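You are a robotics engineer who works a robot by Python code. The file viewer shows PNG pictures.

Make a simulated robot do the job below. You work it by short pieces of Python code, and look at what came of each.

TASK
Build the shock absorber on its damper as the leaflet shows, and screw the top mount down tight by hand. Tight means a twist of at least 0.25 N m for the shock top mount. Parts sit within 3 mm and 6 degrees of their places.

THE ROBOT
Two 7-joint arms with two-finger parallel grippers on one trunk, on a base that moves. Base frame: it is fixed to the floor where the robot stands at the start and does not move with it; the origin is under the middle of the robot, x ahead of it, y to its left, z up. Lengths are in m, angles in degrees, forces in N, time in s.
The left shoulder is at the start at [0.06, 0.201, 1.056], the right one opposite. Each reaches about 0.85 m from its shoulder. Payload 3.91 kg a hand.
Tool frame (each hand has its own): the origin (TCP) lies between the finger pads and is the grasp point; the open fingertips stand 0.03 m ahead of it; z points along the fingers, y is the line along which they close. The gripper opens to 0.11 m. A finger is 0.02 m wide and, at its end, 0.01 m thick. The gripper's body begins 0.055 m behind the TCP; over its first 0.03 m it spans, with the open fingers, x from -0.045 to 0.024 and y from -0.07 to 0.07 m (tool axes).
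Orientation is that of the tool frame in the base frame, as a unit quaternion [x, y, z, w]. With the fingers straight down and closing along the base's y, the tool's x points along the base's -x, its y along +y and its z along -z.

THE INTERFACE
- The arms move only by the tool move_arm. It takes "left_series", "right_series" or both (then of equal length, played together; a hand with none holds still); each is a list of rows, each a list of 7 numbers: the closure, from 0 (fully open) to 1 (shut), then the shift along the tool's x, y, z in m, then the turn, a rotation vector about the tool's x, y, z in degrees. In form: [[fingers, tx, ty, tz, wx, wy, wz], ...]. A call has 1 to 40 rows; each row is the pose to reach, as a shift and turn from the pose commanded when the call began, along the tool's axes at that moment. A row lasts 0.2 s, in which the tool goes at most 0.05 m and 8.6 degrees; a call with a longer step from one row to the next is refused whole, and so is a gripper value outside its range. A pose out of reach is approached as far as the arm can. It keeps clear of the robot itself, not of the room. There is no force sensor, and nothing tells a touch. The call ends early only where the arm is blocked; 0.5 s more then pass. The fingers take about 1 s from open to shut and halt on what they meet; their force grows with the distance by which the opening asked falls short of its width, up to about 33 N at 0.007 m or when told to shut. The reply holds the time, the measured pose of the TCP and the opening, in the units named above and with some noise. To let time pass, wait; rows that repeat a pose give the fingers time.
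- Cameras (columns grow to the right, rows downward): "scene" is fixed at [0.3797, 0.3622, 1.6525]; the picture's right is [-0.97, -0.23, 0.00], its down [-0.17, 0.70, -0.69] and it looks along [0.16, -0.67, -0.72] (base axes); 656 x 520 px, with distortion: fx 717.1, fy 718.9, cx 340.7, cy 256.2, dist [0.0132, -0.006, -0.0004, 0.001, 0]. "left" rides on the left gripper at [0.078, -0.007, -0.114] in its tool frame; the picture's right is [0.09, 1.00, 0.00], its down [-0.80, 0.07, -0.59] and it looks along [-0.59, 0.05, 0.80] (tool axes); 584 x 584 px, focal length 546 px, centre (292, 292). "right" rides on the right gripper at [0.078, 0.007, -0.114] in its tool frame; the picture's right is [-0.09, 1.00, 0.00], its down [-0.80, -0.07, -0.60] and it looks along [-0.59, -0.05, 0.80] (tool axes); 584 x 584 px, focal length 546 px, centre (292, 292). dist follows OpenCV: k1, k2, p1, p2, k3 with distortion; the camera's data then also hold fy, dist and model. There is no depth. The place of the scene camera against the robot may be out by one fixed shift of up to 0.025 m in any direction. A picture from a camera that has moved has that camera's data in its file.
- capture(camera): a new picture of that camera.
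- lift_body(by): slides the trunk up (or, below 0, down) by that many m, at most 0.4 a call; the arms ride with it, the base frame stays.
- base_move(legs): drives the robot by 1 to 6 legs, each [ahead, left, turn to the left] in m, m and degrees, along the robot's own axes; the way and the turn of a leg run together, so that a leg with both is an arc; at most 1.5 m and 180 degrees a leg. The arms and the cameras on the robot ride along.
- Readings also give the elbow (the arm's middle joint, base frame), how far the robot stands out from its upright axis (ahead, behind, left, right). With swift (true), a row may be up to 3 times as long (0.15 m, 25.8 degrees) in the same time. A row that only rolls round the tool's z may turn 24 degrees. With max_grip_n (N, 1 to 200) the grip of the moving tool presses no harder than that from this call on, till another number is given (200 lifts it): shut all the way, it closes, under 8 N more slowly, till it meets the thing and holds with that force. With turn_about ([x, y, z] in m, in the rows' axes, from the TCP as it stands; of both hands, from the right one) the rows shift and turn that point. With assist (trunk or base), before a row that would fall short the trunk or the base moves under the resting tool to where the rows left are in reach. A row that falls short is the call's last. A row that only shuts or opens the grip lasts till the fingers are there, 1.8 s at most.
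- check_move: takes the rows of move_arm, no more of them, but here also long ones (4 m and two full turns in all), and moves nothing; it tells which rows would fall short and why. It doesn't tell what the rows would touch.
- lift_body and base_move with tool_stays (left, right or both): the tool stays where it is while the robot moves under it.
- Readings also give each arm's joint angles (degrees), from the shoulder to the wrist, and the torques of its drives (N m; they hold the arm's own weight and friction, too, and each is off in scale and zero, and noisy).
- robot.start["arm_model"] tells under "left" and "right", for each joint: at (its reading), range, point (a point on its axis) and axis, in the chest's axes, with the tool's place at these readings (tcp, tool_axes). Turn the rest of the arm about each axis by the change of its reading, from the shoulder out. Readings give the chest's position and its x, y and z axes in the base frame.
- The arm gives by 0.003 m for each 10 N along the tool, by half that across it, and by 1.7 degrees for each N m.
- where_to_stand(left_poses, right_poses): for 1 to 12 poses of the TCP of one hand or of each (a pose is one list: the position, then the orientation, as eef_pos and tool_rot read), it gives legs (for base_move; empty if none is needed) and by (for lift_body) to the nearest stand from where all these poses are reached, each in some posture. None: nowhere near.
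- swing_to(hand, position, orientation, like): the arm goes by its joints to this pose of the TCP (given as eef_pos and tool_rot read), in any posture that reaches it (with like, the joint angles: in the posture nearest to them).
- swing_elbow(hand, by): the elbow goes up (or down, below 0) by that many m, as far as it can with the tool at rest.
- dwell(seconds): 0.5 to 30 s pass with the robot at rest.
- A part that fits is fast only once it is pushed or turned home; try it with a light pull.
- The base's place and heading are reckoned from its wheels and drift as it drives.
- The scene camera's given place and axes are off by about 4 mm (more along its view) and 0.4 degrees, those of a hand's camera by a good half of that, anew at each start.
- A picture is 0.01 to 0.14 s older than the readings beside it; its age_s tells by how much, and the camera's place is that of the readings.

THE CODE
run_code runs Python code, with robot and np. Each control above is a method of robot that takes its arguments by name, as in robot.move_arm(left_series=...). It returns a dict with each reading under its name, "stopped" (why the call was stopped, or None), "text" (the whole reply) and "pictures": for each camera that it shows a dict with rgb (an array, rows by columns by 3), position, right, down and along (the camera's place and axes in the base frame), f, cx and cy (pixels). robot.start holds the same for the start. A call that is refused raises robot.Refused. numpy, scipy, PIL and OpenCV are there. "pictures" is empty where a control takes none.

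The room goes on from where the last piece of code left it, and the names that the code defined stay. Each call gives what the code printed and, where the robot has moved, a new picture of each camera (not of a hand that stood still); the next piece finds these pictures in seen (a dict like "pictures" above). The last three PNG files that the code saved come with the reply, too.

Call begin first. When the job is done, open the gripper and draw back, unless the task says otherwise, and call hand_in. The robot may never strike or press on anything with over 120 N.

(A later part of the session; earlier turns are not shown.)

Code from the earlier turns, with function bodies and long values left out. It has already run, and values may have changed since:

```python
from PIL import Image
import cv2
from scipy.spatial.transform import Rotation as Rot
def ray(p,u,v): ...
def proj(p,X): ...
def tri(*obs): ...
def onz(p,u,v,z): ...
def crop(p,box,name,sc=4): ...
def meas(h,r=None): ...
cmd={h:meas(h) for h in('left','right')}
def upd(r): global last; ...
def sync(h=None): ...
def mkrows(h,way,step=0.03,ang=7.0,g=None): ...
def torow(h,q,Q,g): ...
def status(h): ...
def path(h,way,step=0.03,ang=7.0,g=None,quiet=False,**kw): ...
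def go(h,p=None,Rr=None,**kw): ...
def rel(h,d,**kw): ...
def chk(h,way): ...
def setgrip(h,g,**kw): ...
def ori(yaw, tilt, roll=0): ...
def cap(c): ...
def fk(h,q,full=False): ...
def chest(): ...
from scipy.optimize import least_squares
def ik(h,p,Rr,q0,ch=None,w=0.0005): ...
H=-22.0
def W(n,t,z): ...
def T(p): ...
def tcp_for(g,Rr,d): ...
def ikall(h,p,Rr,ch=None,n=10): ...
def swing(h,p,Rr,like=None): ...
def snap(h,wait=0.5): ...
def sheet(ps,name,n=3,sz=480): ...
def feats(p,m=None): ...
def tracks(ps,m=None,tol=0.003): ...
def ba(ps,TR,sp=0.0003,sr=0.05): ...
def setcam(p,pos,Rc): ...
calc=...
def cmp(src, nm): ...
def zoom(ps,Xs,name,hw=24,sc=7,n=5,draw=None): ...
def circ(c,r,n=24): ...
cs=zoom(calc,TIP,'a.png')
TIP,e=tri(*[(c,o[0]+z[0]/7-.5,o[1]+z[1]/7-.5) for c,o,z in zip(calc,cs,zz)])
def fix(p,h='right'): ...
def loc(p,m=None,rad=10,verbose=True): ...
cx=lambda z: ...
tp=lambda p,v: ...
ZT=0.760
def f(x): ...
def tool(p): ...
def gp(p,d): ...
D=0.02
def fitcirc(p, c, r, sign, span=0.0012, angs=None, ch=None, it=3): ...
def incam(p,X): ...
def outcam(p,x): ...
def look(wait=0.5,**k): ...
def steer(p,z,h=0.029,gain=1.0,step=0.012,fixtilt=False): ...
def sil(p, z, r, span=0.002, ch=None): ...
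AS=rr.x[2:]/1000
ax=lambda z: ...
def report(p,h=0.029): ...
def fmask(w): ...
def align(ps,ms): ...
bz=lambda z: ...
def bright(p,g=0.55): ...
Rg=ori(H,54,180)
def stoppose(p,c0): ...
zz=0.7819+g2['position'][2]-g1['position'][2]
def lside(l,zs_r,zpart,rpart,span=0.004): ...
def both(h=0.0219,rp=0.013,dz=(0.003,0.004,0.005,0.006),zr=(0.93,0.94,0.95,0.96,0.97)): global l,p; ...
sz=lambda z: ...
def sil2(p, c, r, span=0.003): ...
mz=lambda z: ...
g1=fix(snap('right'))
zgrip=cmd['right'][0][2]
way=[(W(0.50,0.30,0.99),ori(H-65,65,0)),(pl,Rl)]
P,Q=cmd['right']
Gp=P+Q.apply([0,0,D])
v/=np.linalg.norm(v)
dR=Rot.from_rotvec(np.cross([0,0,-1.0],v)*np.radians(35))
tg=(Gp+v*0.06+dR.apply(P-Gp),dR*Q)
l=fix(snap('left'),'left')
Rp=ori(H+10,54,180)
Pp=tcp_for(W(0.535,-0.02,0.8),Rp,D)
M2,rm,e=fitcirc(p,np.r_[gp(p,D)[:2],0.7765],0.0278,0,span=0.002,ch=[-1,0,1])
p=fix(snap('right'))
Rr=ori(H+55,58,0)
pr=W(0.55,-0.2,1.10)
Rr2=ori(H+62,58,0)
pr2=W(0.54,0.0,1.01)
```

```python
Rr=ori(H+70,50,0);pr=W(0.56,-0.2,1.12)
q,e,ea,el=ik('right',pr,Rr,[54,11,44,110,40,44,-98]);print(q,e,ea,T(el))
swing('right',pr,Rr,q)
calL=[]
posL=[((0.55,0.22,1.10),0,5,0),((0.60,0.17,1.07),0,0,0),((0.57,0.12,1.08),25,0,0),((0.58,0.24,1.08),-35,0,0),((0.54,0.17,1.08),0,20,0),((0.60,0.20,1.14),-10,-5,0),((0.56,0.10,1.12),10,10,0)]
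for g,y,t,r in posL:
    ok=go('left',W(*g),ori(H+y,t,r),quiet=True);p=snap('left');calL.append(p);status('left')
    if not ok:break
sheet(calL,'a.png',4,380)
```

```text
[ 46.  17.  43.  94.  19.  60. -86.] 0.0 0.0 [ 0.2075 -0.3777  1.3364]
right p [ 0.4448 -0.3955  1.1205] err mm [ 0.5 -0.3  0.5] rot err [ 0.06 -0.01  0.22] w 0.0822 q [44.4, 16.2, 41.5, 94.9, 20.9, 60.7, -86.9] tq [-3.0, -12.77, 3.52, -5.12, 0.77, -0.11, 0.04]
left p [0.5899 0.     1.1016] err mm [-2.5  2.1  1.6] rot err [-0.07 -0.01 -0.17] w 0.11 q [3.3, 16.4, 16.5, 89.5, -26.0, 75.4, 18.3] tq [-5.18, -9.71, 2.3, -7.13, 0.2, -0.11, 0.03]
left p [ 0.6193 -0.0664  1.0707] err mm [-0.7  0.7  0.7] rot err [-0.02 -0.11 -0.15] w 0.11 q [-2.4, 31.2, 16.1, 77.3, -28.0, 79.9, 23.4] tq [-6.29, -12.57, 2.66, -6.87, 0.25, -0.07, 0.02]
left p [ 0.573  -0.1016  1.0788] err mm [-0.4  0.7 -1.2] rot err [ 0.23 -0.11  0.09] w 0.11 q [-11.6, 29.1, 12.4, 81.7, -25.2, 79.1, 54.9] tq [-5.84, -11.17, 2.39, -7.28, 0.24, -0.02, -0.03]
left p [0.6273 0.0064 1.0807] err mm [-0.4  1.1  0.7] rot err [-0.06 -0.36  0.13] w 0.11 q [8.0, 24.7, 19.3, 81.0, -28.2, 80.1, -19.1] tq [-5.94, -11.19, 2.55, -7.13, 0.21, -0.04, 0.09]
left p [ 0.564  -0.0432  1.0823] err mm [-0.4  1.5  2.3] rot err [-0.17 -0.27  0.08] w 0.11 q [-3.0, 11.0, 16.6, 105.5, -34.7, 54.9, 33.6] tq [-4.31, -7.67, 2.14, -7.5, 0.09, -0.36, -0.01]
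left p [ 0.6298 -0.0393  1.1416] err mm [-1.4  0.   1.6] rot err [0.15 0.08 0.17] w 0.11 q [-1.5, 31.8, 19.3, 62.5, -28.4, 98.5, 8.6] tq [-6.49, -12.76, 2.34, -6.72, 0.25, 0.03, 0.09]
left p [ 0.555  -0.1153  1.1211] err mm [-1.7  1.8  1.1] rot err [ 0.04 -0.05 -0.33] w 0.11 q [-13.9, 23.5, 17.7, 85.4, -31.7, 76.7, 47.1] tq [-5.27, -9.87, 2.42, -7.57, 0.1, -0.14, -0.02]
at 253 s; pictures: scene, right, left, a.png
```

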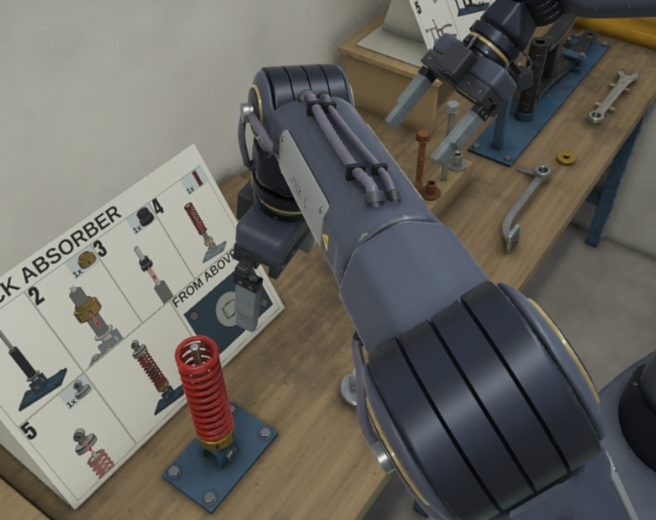

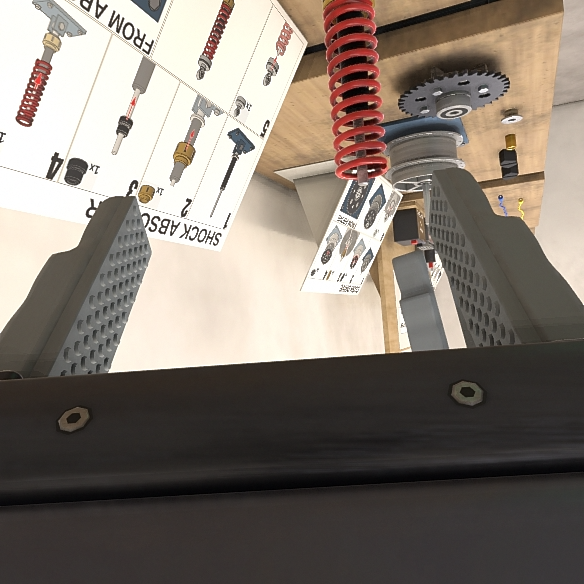

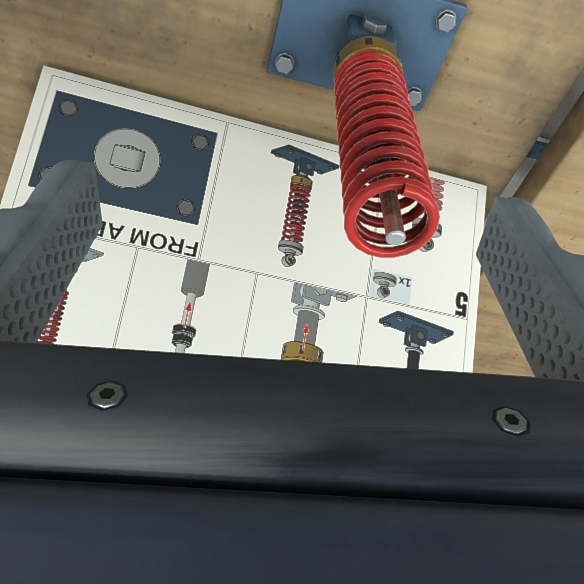

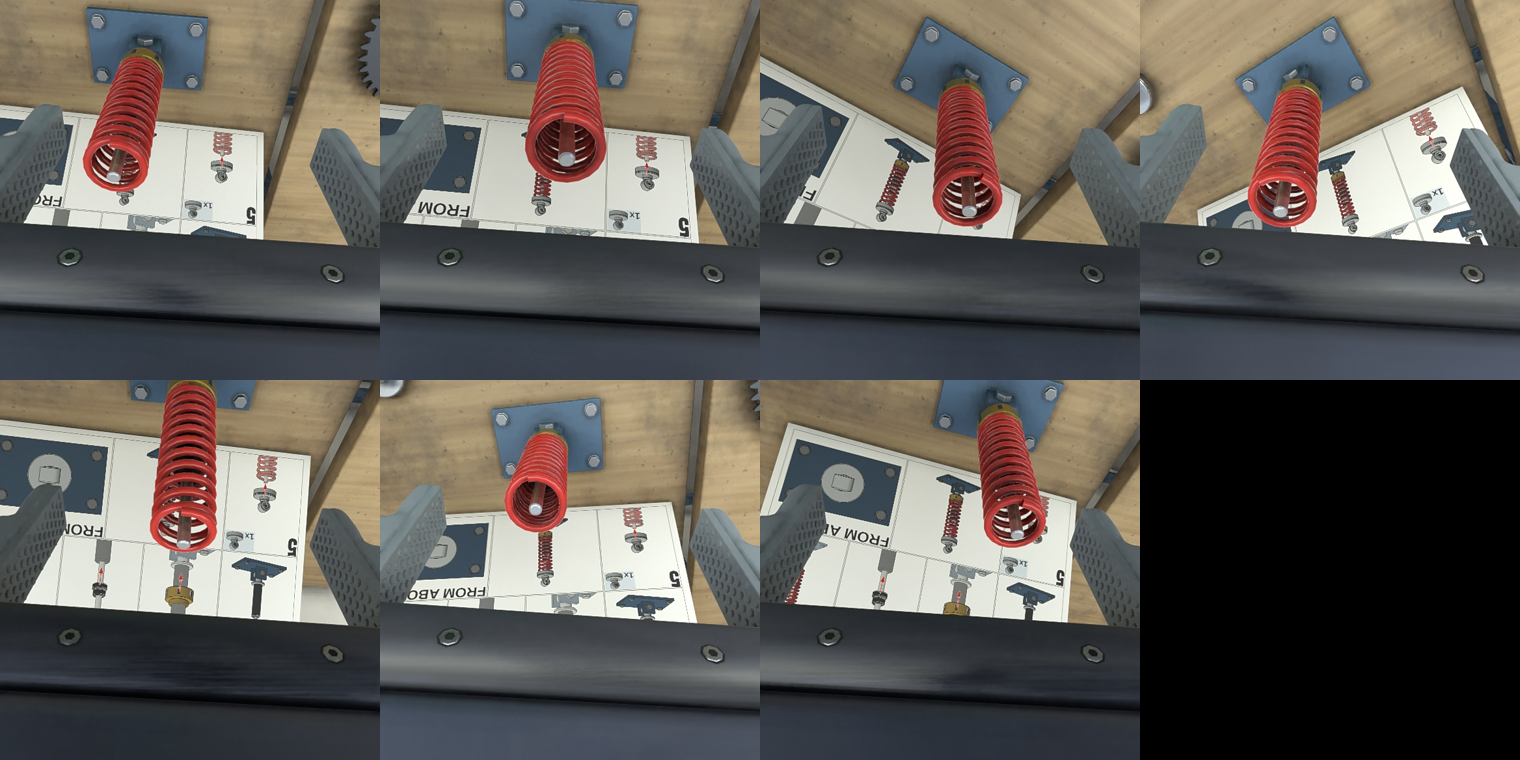

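```python
def fmaskL(w):
    m=np.zeros((584,584),np.uint8);x=(0.11-w)*1750
    cv2.fillPoly(m,[np.array([(0,0),(583,0),(583,240),(530-x,186),(485-x,186),(468-x,260),(508-x,362),(62+x,335),(112+x,235),(105+x,150),(60+x,150),(0,195)],np.int32)],255);return m
RTCL=Rot.from_quat([(p['R'].inv()*p['Rc']).as_quat() for p in calL]).mean();offL=np.mean([p['R'].inv().apply(p['position']-p['tcp']) for p in calL],0)
print(offL,RTCL.as_matrix().T)
calLc=[loc(fix(p,'left'),fmaskL(0.11),rad=14) for p in calL]
dts=np.array([p['Rc'].inv().apply(c['position']-p['position']) for p,c in zip(calL,calLc)]);drs=np.array([(p['Rc'].inv()*c['Rc']).as_rotvec() for p,c in zip(calL,calLc)])
print(np.round(np.c_[dts*1000,np.degrees(drs)],2))
zoom(calLc,ax(1.0076),'c.png',hw=20,sc=7,n=4,draw=circ(ax(1.0076),0.0035,12))
im=Image.new('RGB',(1400,900))
im.paste(Image.fromarray(calL[0]['rgb']).crop((55,150,125,240)).resize((700,900),Image.BICUBIC),(0,0));im.paste(Image.fromarray(calL[0]['rgb']).crop((460,185,530,275)).resize((700,900),Image.BICUBIC),(700,0));im.save('a.png')
```

```text
[ 0.0776 -0.0071 -0.1137] [[ 0.0874  0.9962 -0.0004]
 [-0.8005  0.07   -0.5952]
 [-0.5929  0.0523  0.8036]]
loc 64 in 54 med 0.35 d mm [ 1.5  1.9 -2.4] deg [-0.36  0.01  0.05]
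loc 79 in 68 med 0.23 d mm [ 0.5  2.3 -2.6] deg [-0.61 -0.13 -0.06]
loc 50 in 37 med 0.28 d mm [-0.2  2.3 -1.1] deg [-0.33 -0.06  0.12]
loc 83 in 55 med 0.45 d mm [ 0.6  0.5 -0.9] deg [-0.33  0.07  0.07]
loc 62 in 49 med 0.39 d mm [ 0.6  1.3 -0.5] deg [-0.53 -0.1  -0.09]
loc 100 in 82 med 0.24 d mm [ 1.8  1.1 -3.5] deg [-0.46 -0.01  0.05]
loc 77 in 67 med 0.24 d mm [ 0.8  1.6 -1.5] deg [-0.56 -0.24 -0.08]
[[ 2.24 -0.91  2.39 -0.1  -0.22 -0.26]
 [ 2.38 -1.69  2.01 -0.3  -0.47 -0.28]
 [ 2.29 -0.52  0.97 -0.02 -0.19 -0.29]
 [ 0.78 -0.6   0.71 -0.22 -0.16 -0.21]
 [ 1.45 -0.31  0.43 -0.25 -0.35 -0.35]
 [ 1.72 -0.89  3.58 -0.22 -0.32 -0.26]
 [ 1.75 -0.68  1.4  -0.31 -0.42 -0.32]]
at 253 s; pictures: c.png, a.png
```

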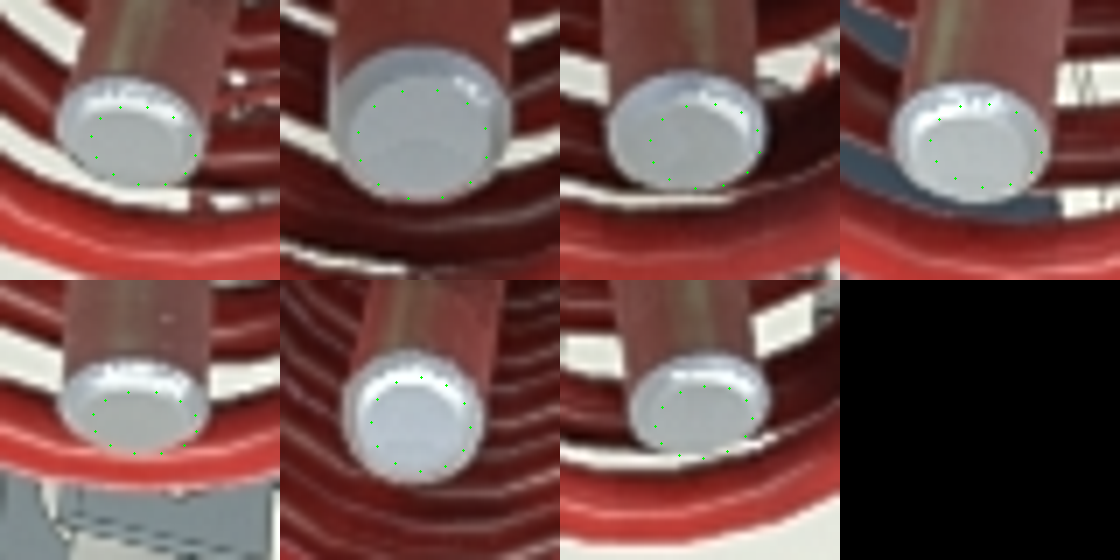

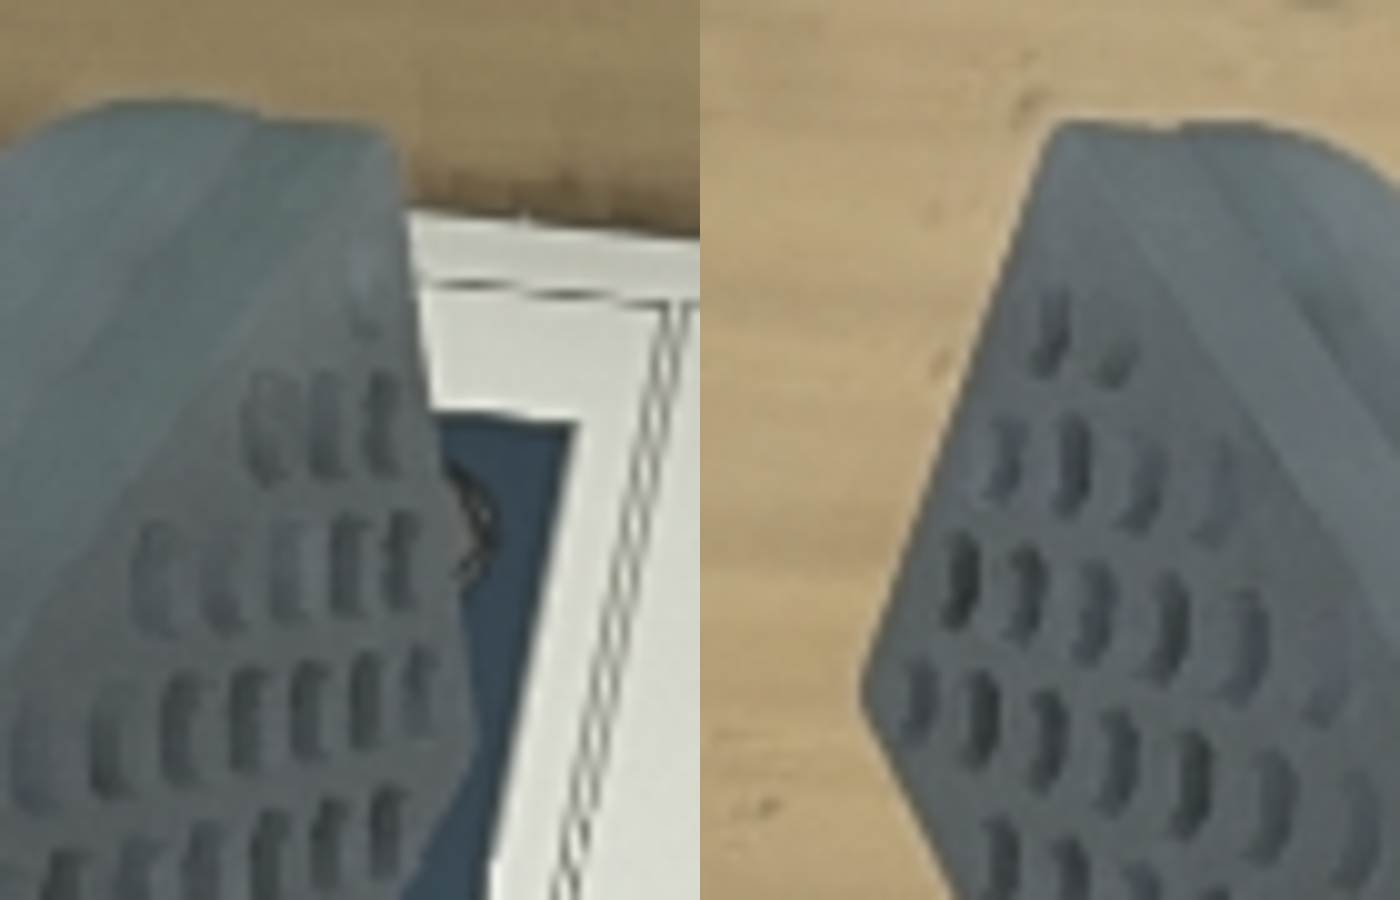

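```python
cs2=zoom(calLc,ax(1.0076),'c.png',hw=20,sc=7,n=4)
zz2=[(133,147),(142,139),(131,149),(133,155),(135,145),(134,141),(142,137)]
obL=[(c,o[0]+z[0]/7-.5,o[1]+z[1]/7-.5) for c,o,z in zip(calLc,cs2,zz2)]
obR=[(c,o[0]+z[0]/7-.5,o[1]+z[1]/7-.5) for c,o,z in zip(calc,cs,zz)]
print(tri(*obL),tri(*(obL+obR))[0],TIP,ax(1.0076))
TIP2=tri(*(obL+obR))[0];A0=TIP2[:2]-AS*(TIP2[2]-1.0)
# the map leans with the damper axis: take that out of the left mount's turn
Gm=Rot.from_rotvec(np.cross([0,0,1.0],np.r_[AS,1.0]))
drL=np.mean([(p['Rc'].inv()*Gm.inv()*c['Rc']).as_rotvec() for p,c in zip(calL,calLc)],0);dtL=dts.mean(0);print(np.degrees(drL),dtL)
RTCl=RTCL*Rot.from_rotvec(drL)
obf=[(1,-1,0.11,94.5,162.3),(-1,-1,0.11,102.3,224),(1,1,0.11,495.1,196.5),(-1,1,0.11,475.5,253.5)]
def f(x):
    Rc=RTCl*Rot.from_rotvec(x[3:6]);e=[]
    for sx,sy,w,u,v in obf:
        c=Rc.inv().apply(np.array([sx*0.0096,sy*(w/2+0.0008),0.03])-x[:3]);e+=list((291.5+546.3*c[:2]/c[2]-[u,v])/0.5)
    return np.r_[e,x[3:6]/np.radians(0.15)]
r=least_squares(f,np.r_[offL,0,0,0]);print(r.x[:3],np.degrees(r.x[3:6]),r.fun,'from map',offL+RTCL.apply(dtL))
MOL=r.x[:3].copy()
def fixL(p): return setcam(p,p['position']+p['Rc'].apply(dtL),p['Rc']*Rot.from_rotvec(drL))
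def toolL(p):
    Q=p['Rc']*RTCl.inv();return p['position']-Q.apply(MOL),Q
Rd=ori(H,0,0);m2=lambda z:np.array([M2[0],M2[1],z])
way=[(m2(1.08),Rd),(m2(0.87),Rd)]
chk('left',way+[(m2(0.792),Rd)])
path('left',way,g=0.25,step=0.025)
l=fixL(snap('left'));vl=[l]
print(fitcirc(l,M2,0.0278,0,span=0.003,ch=[-1,0,1]),toolL(l)[0],np.degrees((toolL(l)[1]*Rd.inv()).as_rotvec()))
zoom([l],M2,'a.png',hw=110,sc=4,n=1,draw=np.r_[circ(M2,0.028),circ(m2(ZT+0.001),0.028)])
```

```text
Traceback (most recent call last):
  File "code63", line 5, in <module>
    obR=[(c,o[0]+z[0]/7-.5,o[1]+z[1]/7-.5) for c,o,z in zip(calc,cs,zz)]
                                                        ~~~^^^^^^^^^^^^
TypeError: 'numpy.float64' object is not iterable
at 253 s; pictures: c.png
```

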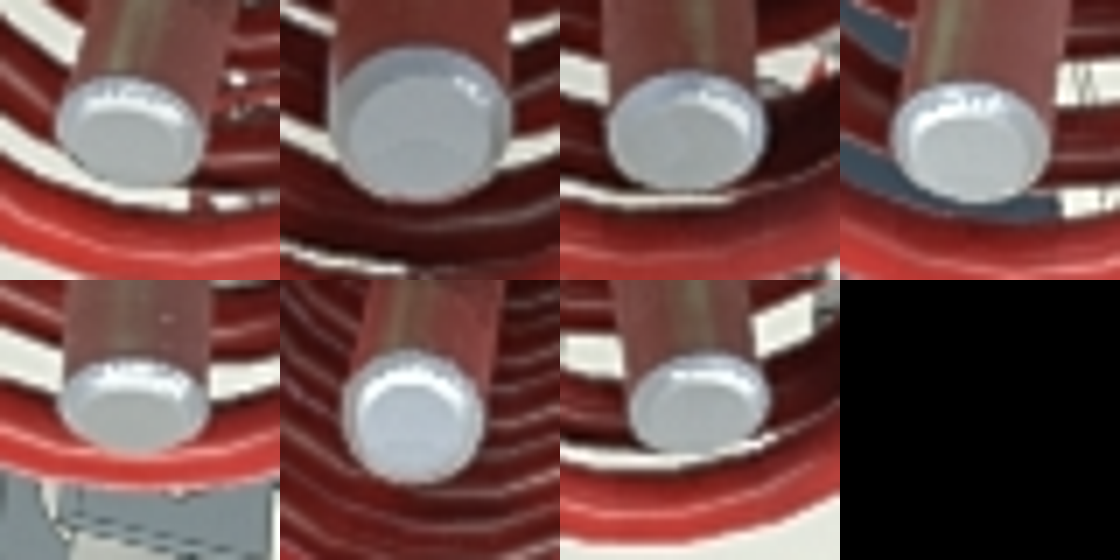

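```python
TL=tri(*obL);print(TL,TIP,ax(1.0076))
TIP2=(TL[0]+TIP)/2;A0=TIP2[:2]-AS*(TIP2[2]-1.0)
Gm=Rot.from_rotvec(np.cross([0,0,1.0],np.r_[AS,1.0]))
drL=np.mean([(p['Rc'].inv()*Gm.inv()*c['Rc']).as_rotvec() for p,c in zip(calL,calLc)],0);dtL=dts.mean(0);print(np.degrees(drL),dtL)
RTCl=RTCL*Rot.from_rotvec(drL)
obf=[(1,-1,0.11,94.5,162.3),(-1,-1,0.11,102.3,224),(1,1,0.11,495.1,196.5),(-1,1,0.11,475.5,253.5)]
def f(x):
    Rc=RTCl*Rot.from_rotvec(x[3:6]);e=[]
    for sx,sy,w,u,v in obf:
        c=Rc.inv().apply(np.array([sx*0.0096,sy*(w/2+0.0008),0.03])-x[:3]);e+=list((291.5+546.3*c[:2]/c[2]-[u,v])/0.5)
    return np.r_[e,x[3:6]/np.radians(0.15)]
r=least_squares(f,np.r_[offL,0,0,0]);print(r.x[:3],np.degrees(r.x[3:6]),r.fun,'from map',offL+RTCL.apply(dtL))
MOL=r.x[:3].copy()
def fixL(p): return setcam(p,p['position']+p['Rc'].apply(dtL),p['Rc']*Rot.from_rotvec(drL))
def toolL(p):
    Q=p['Rc']*RTCl.inv();return p['position']-Q.apply(MOL),Q
Rd=ori(H,0,0);m2=lambda z:np.array([M2[0],M2[1],z])
way=[(m2(1.10),Rd),(m2(0.87),Rd)]
chk('left',way+[(m2(0.792),Rd)])
path('left',way,g=0.25,step=0.025)
l=fixL(snap('left'));vl=[l]
print(fitcirc(l,M2,0.0278,0,span=0.003,ch=[-1,0,1]),toolL(l)[0],np.degrees((toolL(l)[1]*Rd.inv()).as_rotvec()))
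zoom([l],M2,'a.png',hw=110,sc=4,n=1,draw=np.r_[circ(M2,0.028),circ(m2(ZT+0.001),0.028)])
```

```text
(array([ 0.6493, -0.0765,  1.008 ]), [0.0001, 0.0005, 0.0007, 0.0003, 0.0001, 0.0002, 0.0004]) [ 0.6491 -0.0762  1.0076] [ 0.6498 -0.0761  1.0076]
[-0.2418 -0.0855 -0.0896] [ 0.0018 -0.0008  0.0016]
[ 0.075  -0.0075 -0.1099] [ 0.0153  0.0312 -0.1284] [-0.4158  0.3412  0.4153  0.0243  0.1652 -0.2522 -0.1437 -0.135   0.102
  0.2083 -0.8558] from map [ 0.0775 -0.0053 -0.1119]
every row is in reach
left p [ 0.4851 -0.2149  0.8697] err mm [-1.2  1.3 -0.3] rot err [-0.02 -0.11  0.32] w 0.0829 q [-18.7, 53.9, 14.1, 93.4, -38.8, 50.8, 57.9] tq [-6.66, -13.92, 2.9, -5.2, 0.25, 0.02, -0.02]
(array([ 0.4869, -0.2183,  0.7765]), np.float64(0.027804674943055427), np.float64(0.3195948519949896)) [ 0.4846 -0.2133  0.8737] [-0.0796 -0.0342  0.4039]
at 257 s; pictures: scene, left, a.png
```

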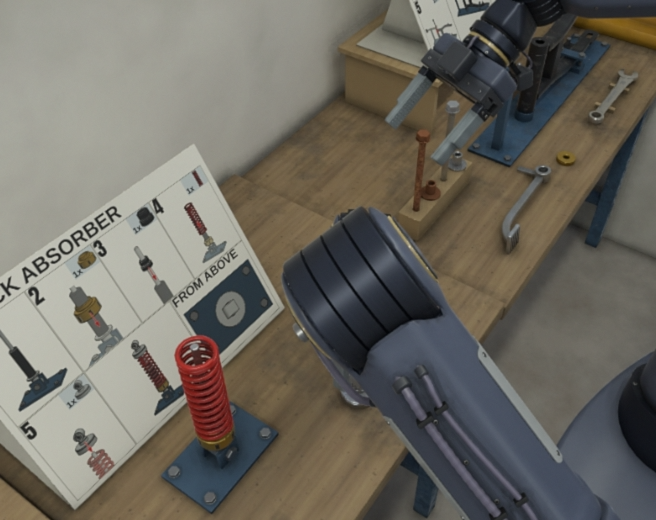

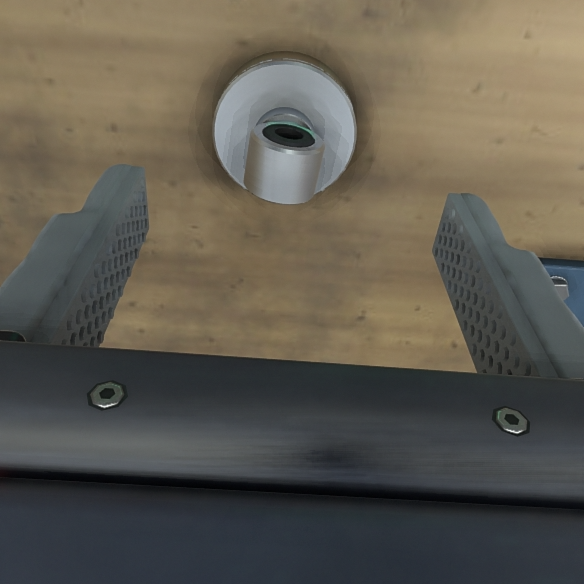

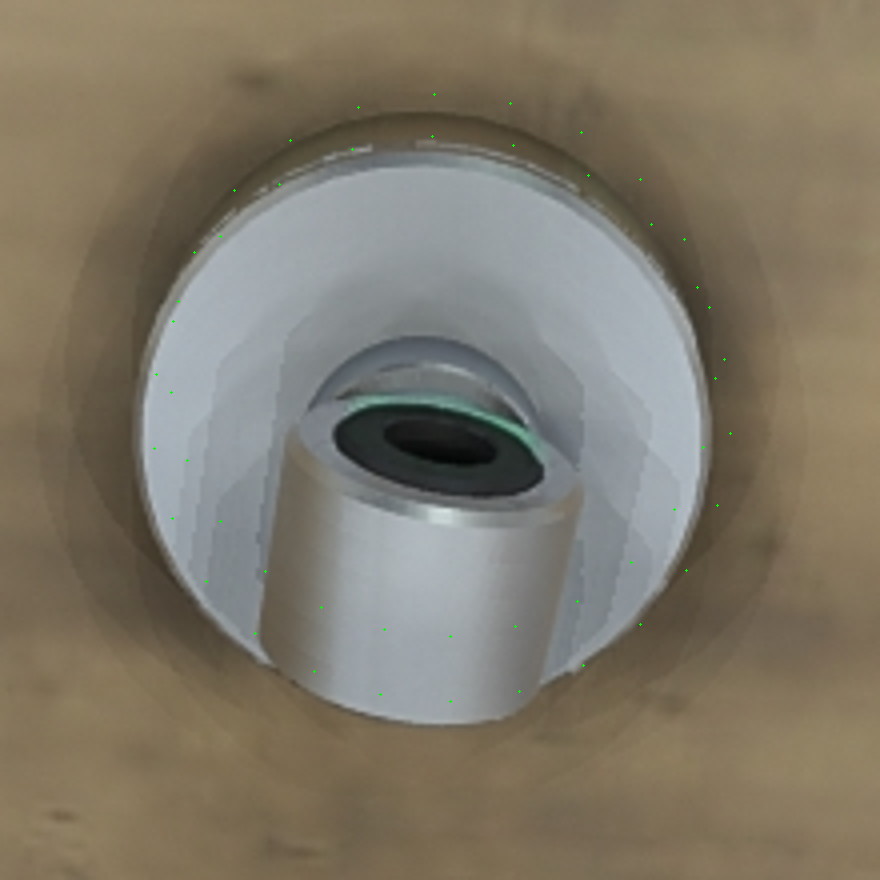

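```python
def mountfit(l,c0,verbose=False):
    c=np.array(c0,float)
    c,r,e=fitcirc(l,c,0.0278,0,span=0.004,ch=[-1,0,1],it=2)
    v=np.degrees(np.arctan2(*(l['position']-c)[[1,0]]))
    c,r,e=fitcirc(l,c,0.0278,0,span=0.0012,ch=[-1,0,1],angs=v+np.arange(-125,126,4))
    return c,r,e
go('left',cmd['left'][0]+[0.001,-0.003,-0.02],Rd,quiet=True)
rows=[]
def yawto(h,dyaw,dz=0.0,rate=12.0,about=None,**kw):
    # turn about the vertical through 'about' (default: the TCP); + is anticlockwise from above
    P,Q=cmd[h];c=P if about is None else np.r_[about[:2],P[2]];n=int(np.ceil(abs(dyaw)/rate));way=[]
    for i in range(1,n+1):
        Z=Rot.from_euler('z',dyaw*i/n,degrees=True);way.append((c+Z.apply(P-c)+[0,0,dz*i/n],Z*Q))
    return path(h,way,ang=rate+0.01,**kw)
yaw=0
for y in(0,90,0,-90,-170,-90,0):
    if y!=yaw: yawto('left',y-yaw,rate=8)
    yaw=y;l=fixL(snap('left'));vl.append(l)
    c,r,e=mountfit(l,M2+[0.001,-0.001,0]);P,Q=toolL(l);rows.append((y,(c-P)[:2]*1000))
    print(y,'mount-tcp',np.round((c-P)*1000,2),round(r,4),round(e,2),'tilt',np.round(np.degrees(Q.apply([0,0,-1.0])[:2]),2))
A=[];b=[]
for y,o in rows:
    Rm=ori(H+y,0,0).as_matrix()[:2,:2];A+=list(np.c_[np.eye(2),Rm]);b+=list(o)
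x=np.linalg.lstsq(np.array(A),np.array(b),rcond=None)[0];print('mount offset from axis',x[:2],'axis in my tool frame',x[2:],np.round(np.array(A)@x-b,2))
```

```text
0 mount-tcp [  0.16  -1.28 -76.77] 0.0276 0.18 tilt [-0.08  0.04]
left p [ 0.4865 -0.2188  0.8514] err mm [-0.8  0.4  1.4] rot err [ 0.29 -0.22 -0.02] w 0.0829 q [-32.7, 55.9, -6.6, 92.5, -18.3, 43.0, 133.1] tq [-6.39, -13.26, 0.82, -5.74, 0.22, 0.04, -0.02]
90 mount-tcp [  0.93  -0.98 -76.02] 0.0277 0.1 tilt [-0.07 -0.19]
left p [ 0.4866 -0.2186  0.8512] err mm [-0.7  0.6  1.2] rot err [ 0.29 -0.29  0.1 ] w 0.0829 q [-19.0, 56.7, 13.0, 92.5, -39.8, 48.9, 58.4] tq [-6.76, -14.27, 2.79, -5.23, 0.27, 0.04, 0.1]
0 mount-tcp [  1.05  -0.6  -76.95] 0.0276 0.16 tilt [-0.13 -0.17]
left p [ 0.4883 -0.2184  0.8518] err mm [1.  0.8 1.8] rot err [-0.03 -0.16 -0.27] w 0.0829 q [-6.9, 60.6, 30.5, 92.6, -56.1, 57.4, -22.3] tq [-7.23, -14.41, 4.31, -4.09, 0.16, -0.12, 0.1]
-90 mount-tcp [  0.11  -0.72 -75.75] 0.0276 0.14 tilt [-0.13 -0.04]
left p [ 0.487  -0.2178  0.8507] err mm [-0.3  1.4  0.7] rot err [ 0.23 -0.02  0.18] w 0.0829 q [0.0, 65.1, 41.9, 92.5, -65.4, 65.1, -97.4] tq [-7.38, -13.35, 4.84, -4.06, 0.11, -0.09, 0.08]
-170 mount-tcp [ -0.02  -0.88 -76.45] 0.0274 0.05 tilt [-0.02 -0.29]
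left p [ 0.4886 -0.2187  0.8525] err mm [1.3 0.5 2.5] rot err [ 0.13 -0.19  0.08] w 0.0829 q [-7.3, 60.6, 30.3, 92.3, -55.9, 57.6, -22.1] tq [-7.25, -14.37, 4.03, -4.27, 0.15, -0.01, 0.04]
-90 mount-tcp [  0.74   0.25 -74.68] 0.0276 0.15 tilt [-0.19 -0.39]
left p [ 0.4871 -0.2189  0.8509] err mm [-0.2  0.3  0.9] rot err [-0.02 -0.11  0.32] w 0.0829 q [-18.5, 56.7, 13.5, 92.4, -40.2, 49.0, 58.6] tq [-6.91, -13.7, 2.48, -4.89, 0.26, -0.09, 0.06]
0 mount-tcp [  0.17  -0.77 -76.46] 0.0275 0.15 tilt [-0.09 -0.04]
mount offset from axis [ 0.5065 -0.6876] axis in my tool frame [ 0.0447 -0.1834] [ 0.24  0.44 -0.27  0.18 -0.65 -0.24  0.24  0.15  0.61  0.37 -0.39 -0.83
  0.22 -0.07]
at 277 s; pictures: scene, left
```

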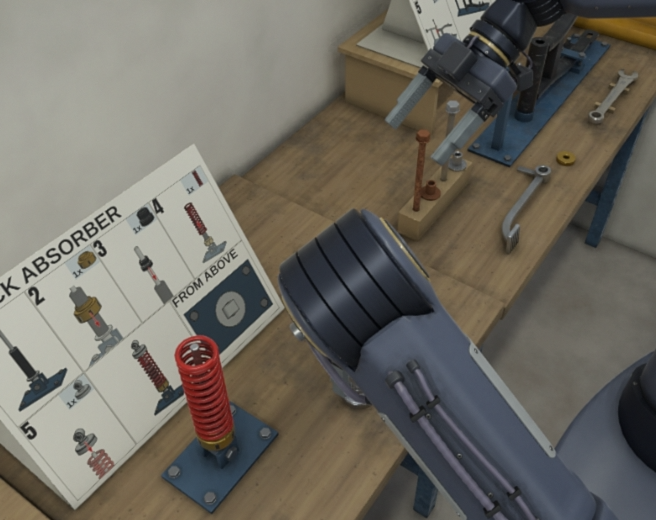

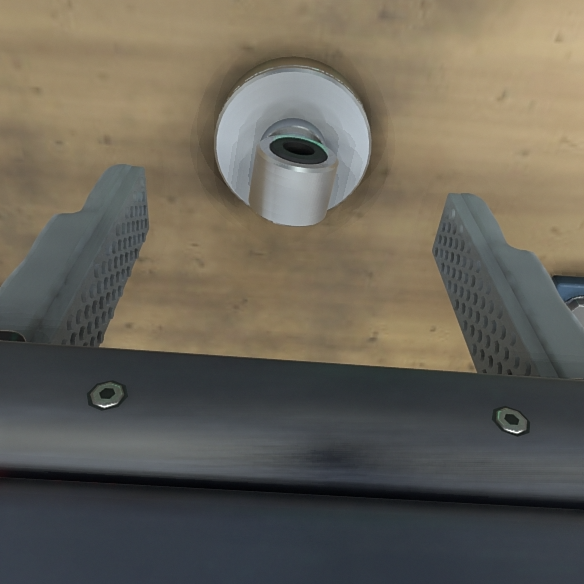

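```python
rel('left',[0.0005,-0.0007,0],quiet=True)
rel('left',[0,0,0.7925-cmd['left'][0][2]],step=0.008)
l=fixL(snap('left'));c,r,e=mountfit(l,M2+[0.001,-0.001,0]);P,Q=toolL(l);print('mount-tcp',np.round((c-P)*1000,2),r,e,'tilt',np.degrees(Q.apply([0,0,-1.0])[:2]));M2=c
zoom([l],M2,'a.png',hw=140,sc=4,n=1,draw=np.r_[circ(M2,0.028),circ(m2(ZT+0.001),0.028)])
```

```text
left p [ 0.488  -0.2204  0.792 ] err mm [ 0.2 -0.5 -0.5] rot err [ 0.    0.   -0.01] w 0.0829 q [-17.9, 64.1, 10.9, 91.3, -44.2, 42.7, 61.1] tq [-7.44, -14.41, 2.45, -4.66, 0.16, -0.11, 0.08]
mount-tcp [ -0.11   0.49 -16.95] 0.027493496864039017 0.17079974129426828 tilt [-0.0009 -0.0137]
at 280 s; pictures: scene, left, a.png
```

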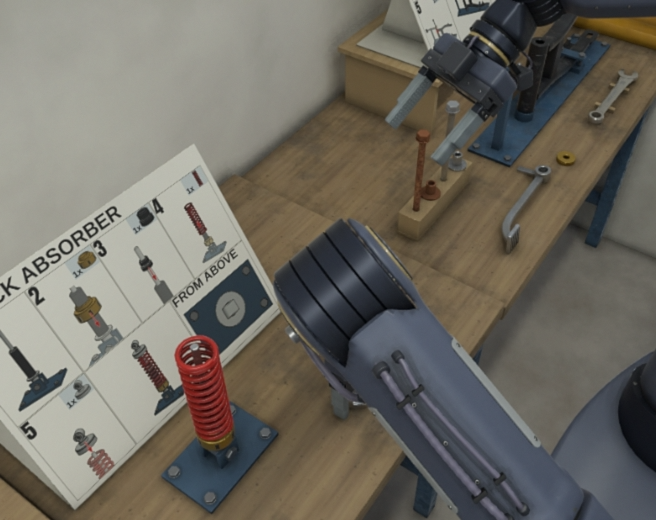

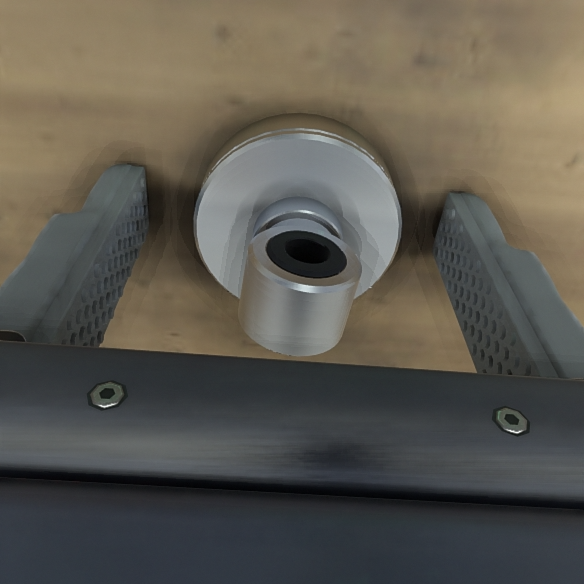

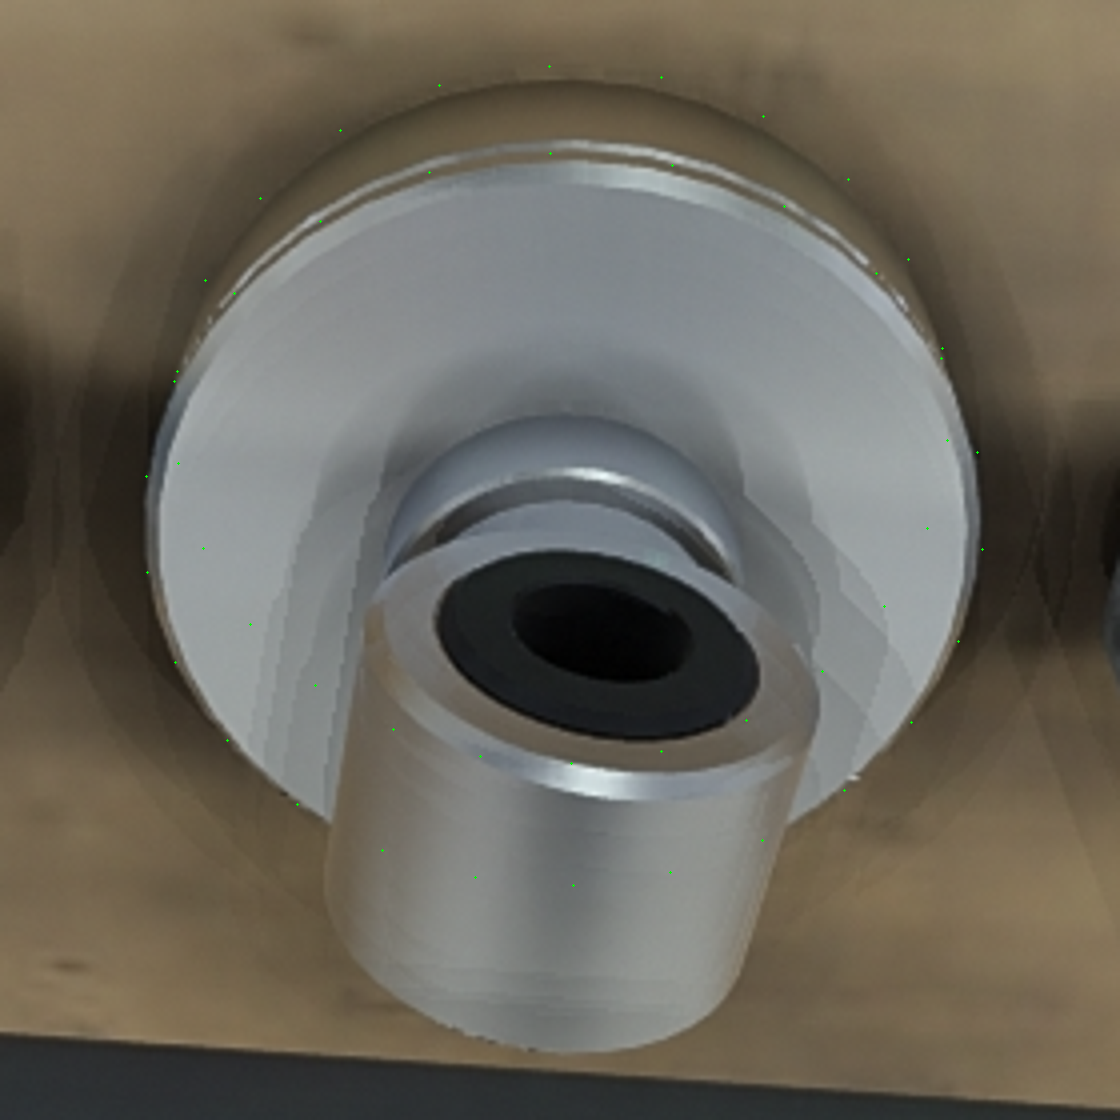

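```python
rel('left',[0,0.0004,0],quiet=True)
setgrip('left',0.42)
setgrip('left',1.0,max_grip_n=25)
gL=fixL(snap('left'));c,r,e=mountfit(gL,M2);P,Q=toolL(gL);print('mount-tcp',np.round((c-P)*1000,2),r,e)
held_top=incam(gL,c);held_ax=gL['Rc'].inv().apply([0,0,1.0]);HM=0.0165
rel('left',[0,0,0.03],step=0.008,quiet=True)
way=[(m2(1.07),Rd),(ax(1.07)+[0.001,-0.003,0],Rd)]
path('left',way,step=0.025)
Rr=ori(H+90,58,0);pr=W(0.63,-0.01,1.02)
way=[(W(0.62,-0.10,1.07),ori(H+85,55,0)),(pr,Rr)]
chk('right',way);path('right',way,g=0.0,step=0.02)
def lookL(wait=0.5,**k): return loc(fixL(snap('left',wait)),fmaskL(0.055),**k)
l=lookL();report(l,HM);print(mountfit(l,outcam(l,held_top)),outcam(l,held_top))
p=fix(snap('right',0));zoom([p],ax(1.02),'a.png',hw=90,sc=5,n=1)
```

```text
left p [ 0.4864 -0.2197  0.7946] err mm [-1.4 -0.2  2.1] rot err [ 0.11 -0.02 -0.01] w 0.064 q [-18.0, 64.0, 10.9, 91.4, -44.1, 42.8, 61.1] tq [-6.99, -14.6, 2.77, -4.49, 0.22, -0.03, 0.03]
left p [ 0.4866 -0.2196  0.7937] err mm [-1.2 -0.1  1.2] rot err [-0.02 -0.11 -0.01] w 0.0555 q [-17.9, 64.0, 10.9, 91.4, -44.1, 42.6, 61.0] tq [-6.51, -14.81, 2.55, -4.48, 0.13, -0.03, 0.07]
mount-tcp [  0.22  -0.37 -17.03] 0.027901809639309147 0.11953054483663031
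left p [ 0.6498 -0.077   1.07  ] err mm [-0.5  2.   0. ] rot err [-0.11  0.02  0.21] w 0.0555 q [-1.4, 36.7, 18.1, 68.3, -30.0, 83.4, 22.0] tq [-7.46, -14.5, 2.67, -7.24, 0.16, -0.08, 0.09]
every row is in reach
right p [ 0.5801 -0.2435  1.0206] err mm [-0.3  1.8  0.6] rot err [-0.02  0.22 -0.26] w 0.1102 q [19.0, 50.3, 40.2, 81.4, 9.9, 50.5, -88.0] tq [-5.37, -16.47, 5.15, -3.88, 0.66, 0.04, 0.04]
loc 30 in 26 med 0.16 d mm [ 0.1 -0.5 -0.8] deg [-0.31  0.02 -0.03]
bottom off mm [0.18 1.79] z 1.0383 top off [0.15 1.83] tilt deg [-0.11  0.13]
(array([ 0.6493, -0.0742,  1.0548]), np.float64(0.027743894683754485), np.float64(0.13908311322818542)) [ 0.6494 -0.0743  1.0548]
at 292 s; pictures: scene, right, left, a.png
```

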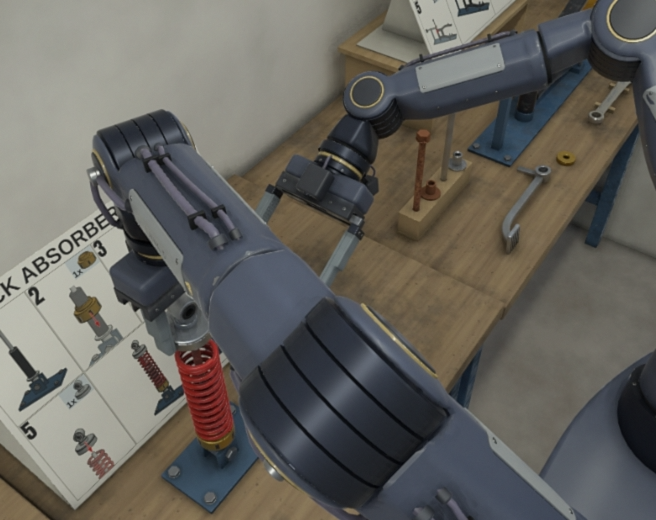

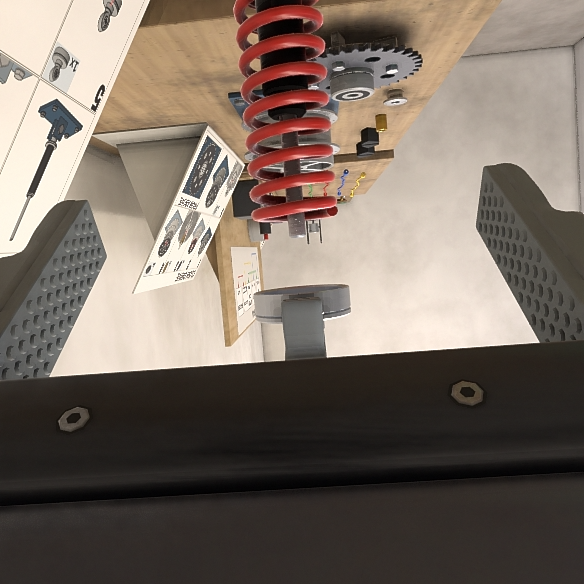

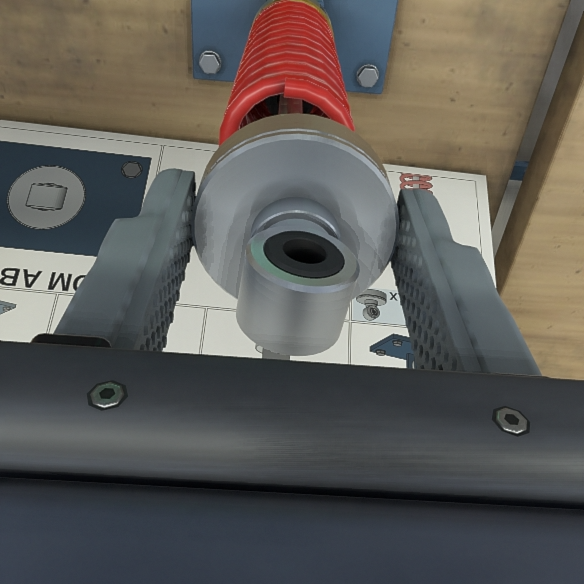

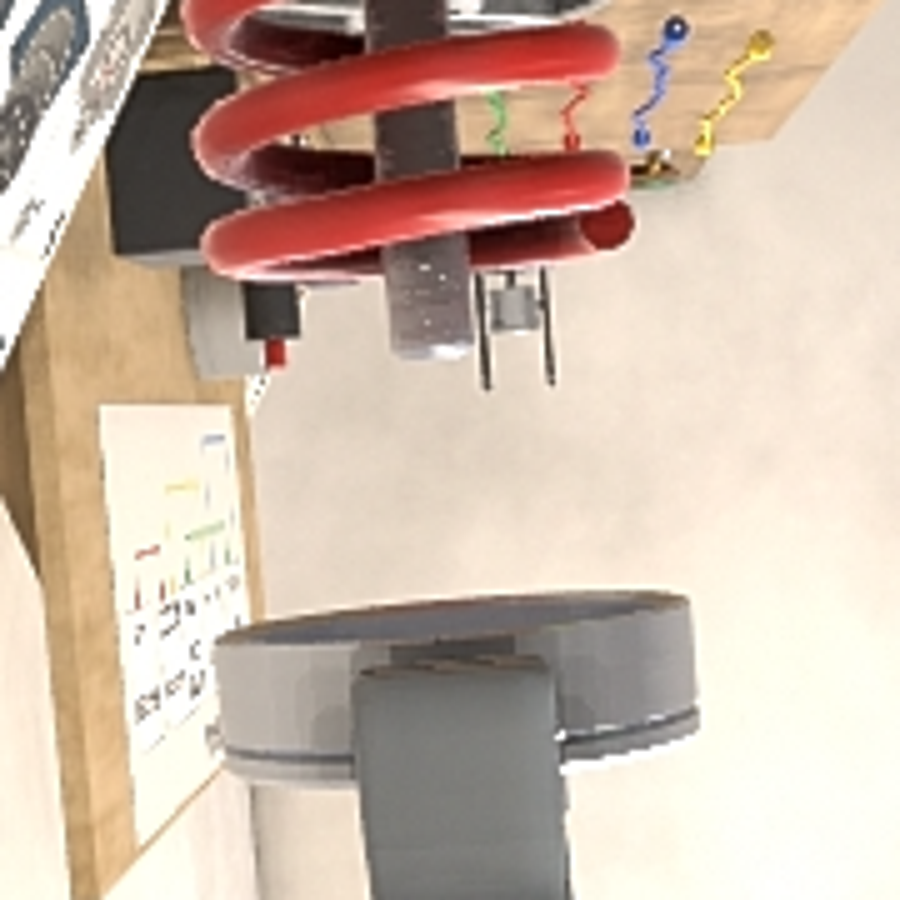

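```python
def side(zb):
    # mount rim and rod seen from the right camera: offset along its picture's sideways direction
    o=[(z,)+sil(p,z,0.005,span=0.003) for z in(1.004,1.002,1.000,0.984,0.983,0.982,0.969,0.968)];o=[a for a in o if abs(a[2]-10)<0.9]
    m=[sil(p,zb+d,0.028,span=0.003) for d in(0.003,0.005,0.007,0.009)]
    print('rod',[(a[0],float(a[1])) for a in o],'mount',[(float(a[0]),float(a[1])) for a in m],m[0][2]);return np.median([a[0] for a in m]),(np.median([a[1] for a in o]) if o else None)
side(1.0383)
rel('left',[0,-0.0018,0],quiet=True)
rel('left',[0,0,-0.026],step=0.005,quiet=True)
l=lookL();b,t,a=report(l,HM);p=fix(snap('right',0));side(b[2])
print('left sees rod/spring',[sil2(l,ax(z),0.025) for z in(0.97,0.95,0.93)],sil(l,0.828,0.025))
zoom([p],ax(1.005),'a.png',hw=65,sc=7,n=1)
```

```text
rod [(1.002, -0.79), (0.984, -1.09), (0.983, -1.05), (0.982, -1.01), (0.969, -1.05)] mount [(-1.72, 56.15), (-1.46, 56.08), (-2.21, 57.58), (-1.46, 55.78)] [-0.92  0.4 ]
loc 30 in 26 med 0.15 d mm [ 0.7 -0.5 -1.1] deg [-0.22  0.03 -0.03]
bottom off mm [-1.5  -1.74] z 1.0121 top off [-1.54 -1.72] tilt deg [-0.13  0.05]
rod [(1.0, -1.2), (0.984, -1.16), (0.983, -1.12), (0.982, -1.05), (0.969, -1.09)] mount [(-1.39, 56.68), (-1.39, 56.52), (-1.5, 56.6), (-1.42, 56.75)] [-0.92  0.4 ]
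left sees rod/spring [(nan, nan), (np.float64(-1.25), np.float64(52.1)), (np.float64(-1.2), np.float64(52.2))] (np.float64(-0.65), np.float64(52.3), array([0.28, 0.96]))
at 294 s; pictures: scene, left, a.png
```

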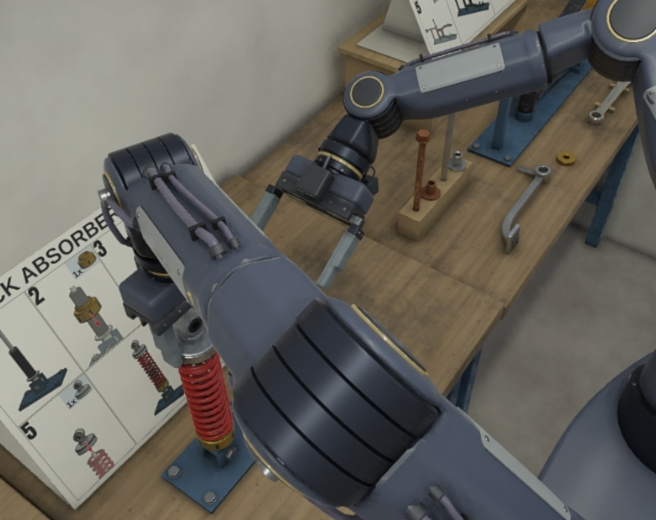

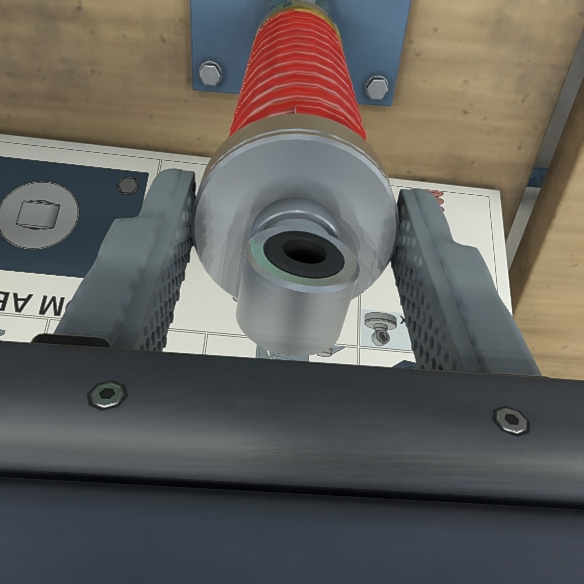

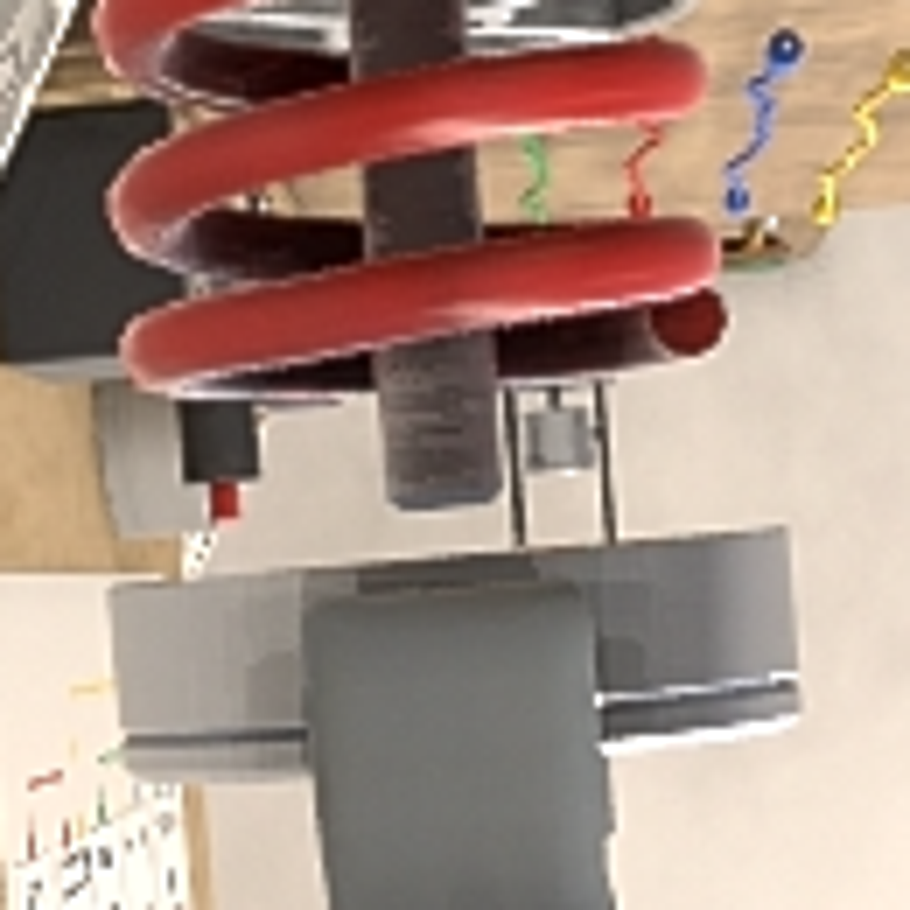

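```python
def camR(yw,z=1.02,dist=0.18):
    dm=T(ax(1.0));return W(dm[0]-dist*np.cos(np.radians(yw)),dm[1]-dist*np.sin(np.radians(yw)),z),ori(H+yw,58,0)
rel('left',[0.0005,0.0012,-0.004],quiet=True)
l=lookL();b,t,a=report(l,HM);p=fix(snap('right',0));side(b[2])
way=[camR(y) for y in(70,50,30)]
chk('right',way);path('right',way,step=0.02)
l=lookL();b,t,a=report(l,HM);p=fix(snap('right',0));side(b[2])
zoom([p],ax(1.005),'a.png',hw=65,sc=7,n=1)
```

```text
loc 27 in 24 med 0.21 d mm [-0.5  0.1 -0.8] deg [-0.32  0.09 -0.11]
bottom off mm [ 0.03 -0.67] z 1.0079 top off [ 0.02 -0.63] tilt deg [-0.06  0.14]
rod [(1.0, -1.2), (0.984, -1.16), (0.983, -1.12), (0.982, -1.09), (0.969, -1.09)] mount [(-2.62, 56.75), (-2.29, 56.38), (-2.36, 56.38), (-2.44, 56.38)] [-0.92  0.4 ]
every row is in reach
right p [ 0.4693 -0.1001  1.0212] err mm [-1.6  1.3  1.2] rot err [ 0.13 -0.06 -0.19] w 0.1102 q [-14.7, 37.0, 41.0, 129.8, 54.7, -51.5, -62.6] tq [-2.65, -10.96, 3.11, -3.93, -0.71, -0.34, -0.01]
loc 19 in 17 med 0.15 d mm [-0.5 -0.8 -0.8] deg [-0.21  0.11 -0.09]
bottom off mm [ 0.23 -0.82] z 1.0078 top off [ 0.22 -0.8 ] tilt deg [-0.03  0.06]
rod [(1.004, -1.2), (1.002, -1.09), (1.0, -1.12), (0.984, -1.42), (0.983, -1.2), (0.982, -1.27), (0.968, -0.94)] mount [(-2.1, 57.5), (-0.49, 54.13), (-0.6, 54.2), (-0.52, 54.35)] [-0.12  0.99]
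at 298 s; pictures: scene, right, left, a.png
```

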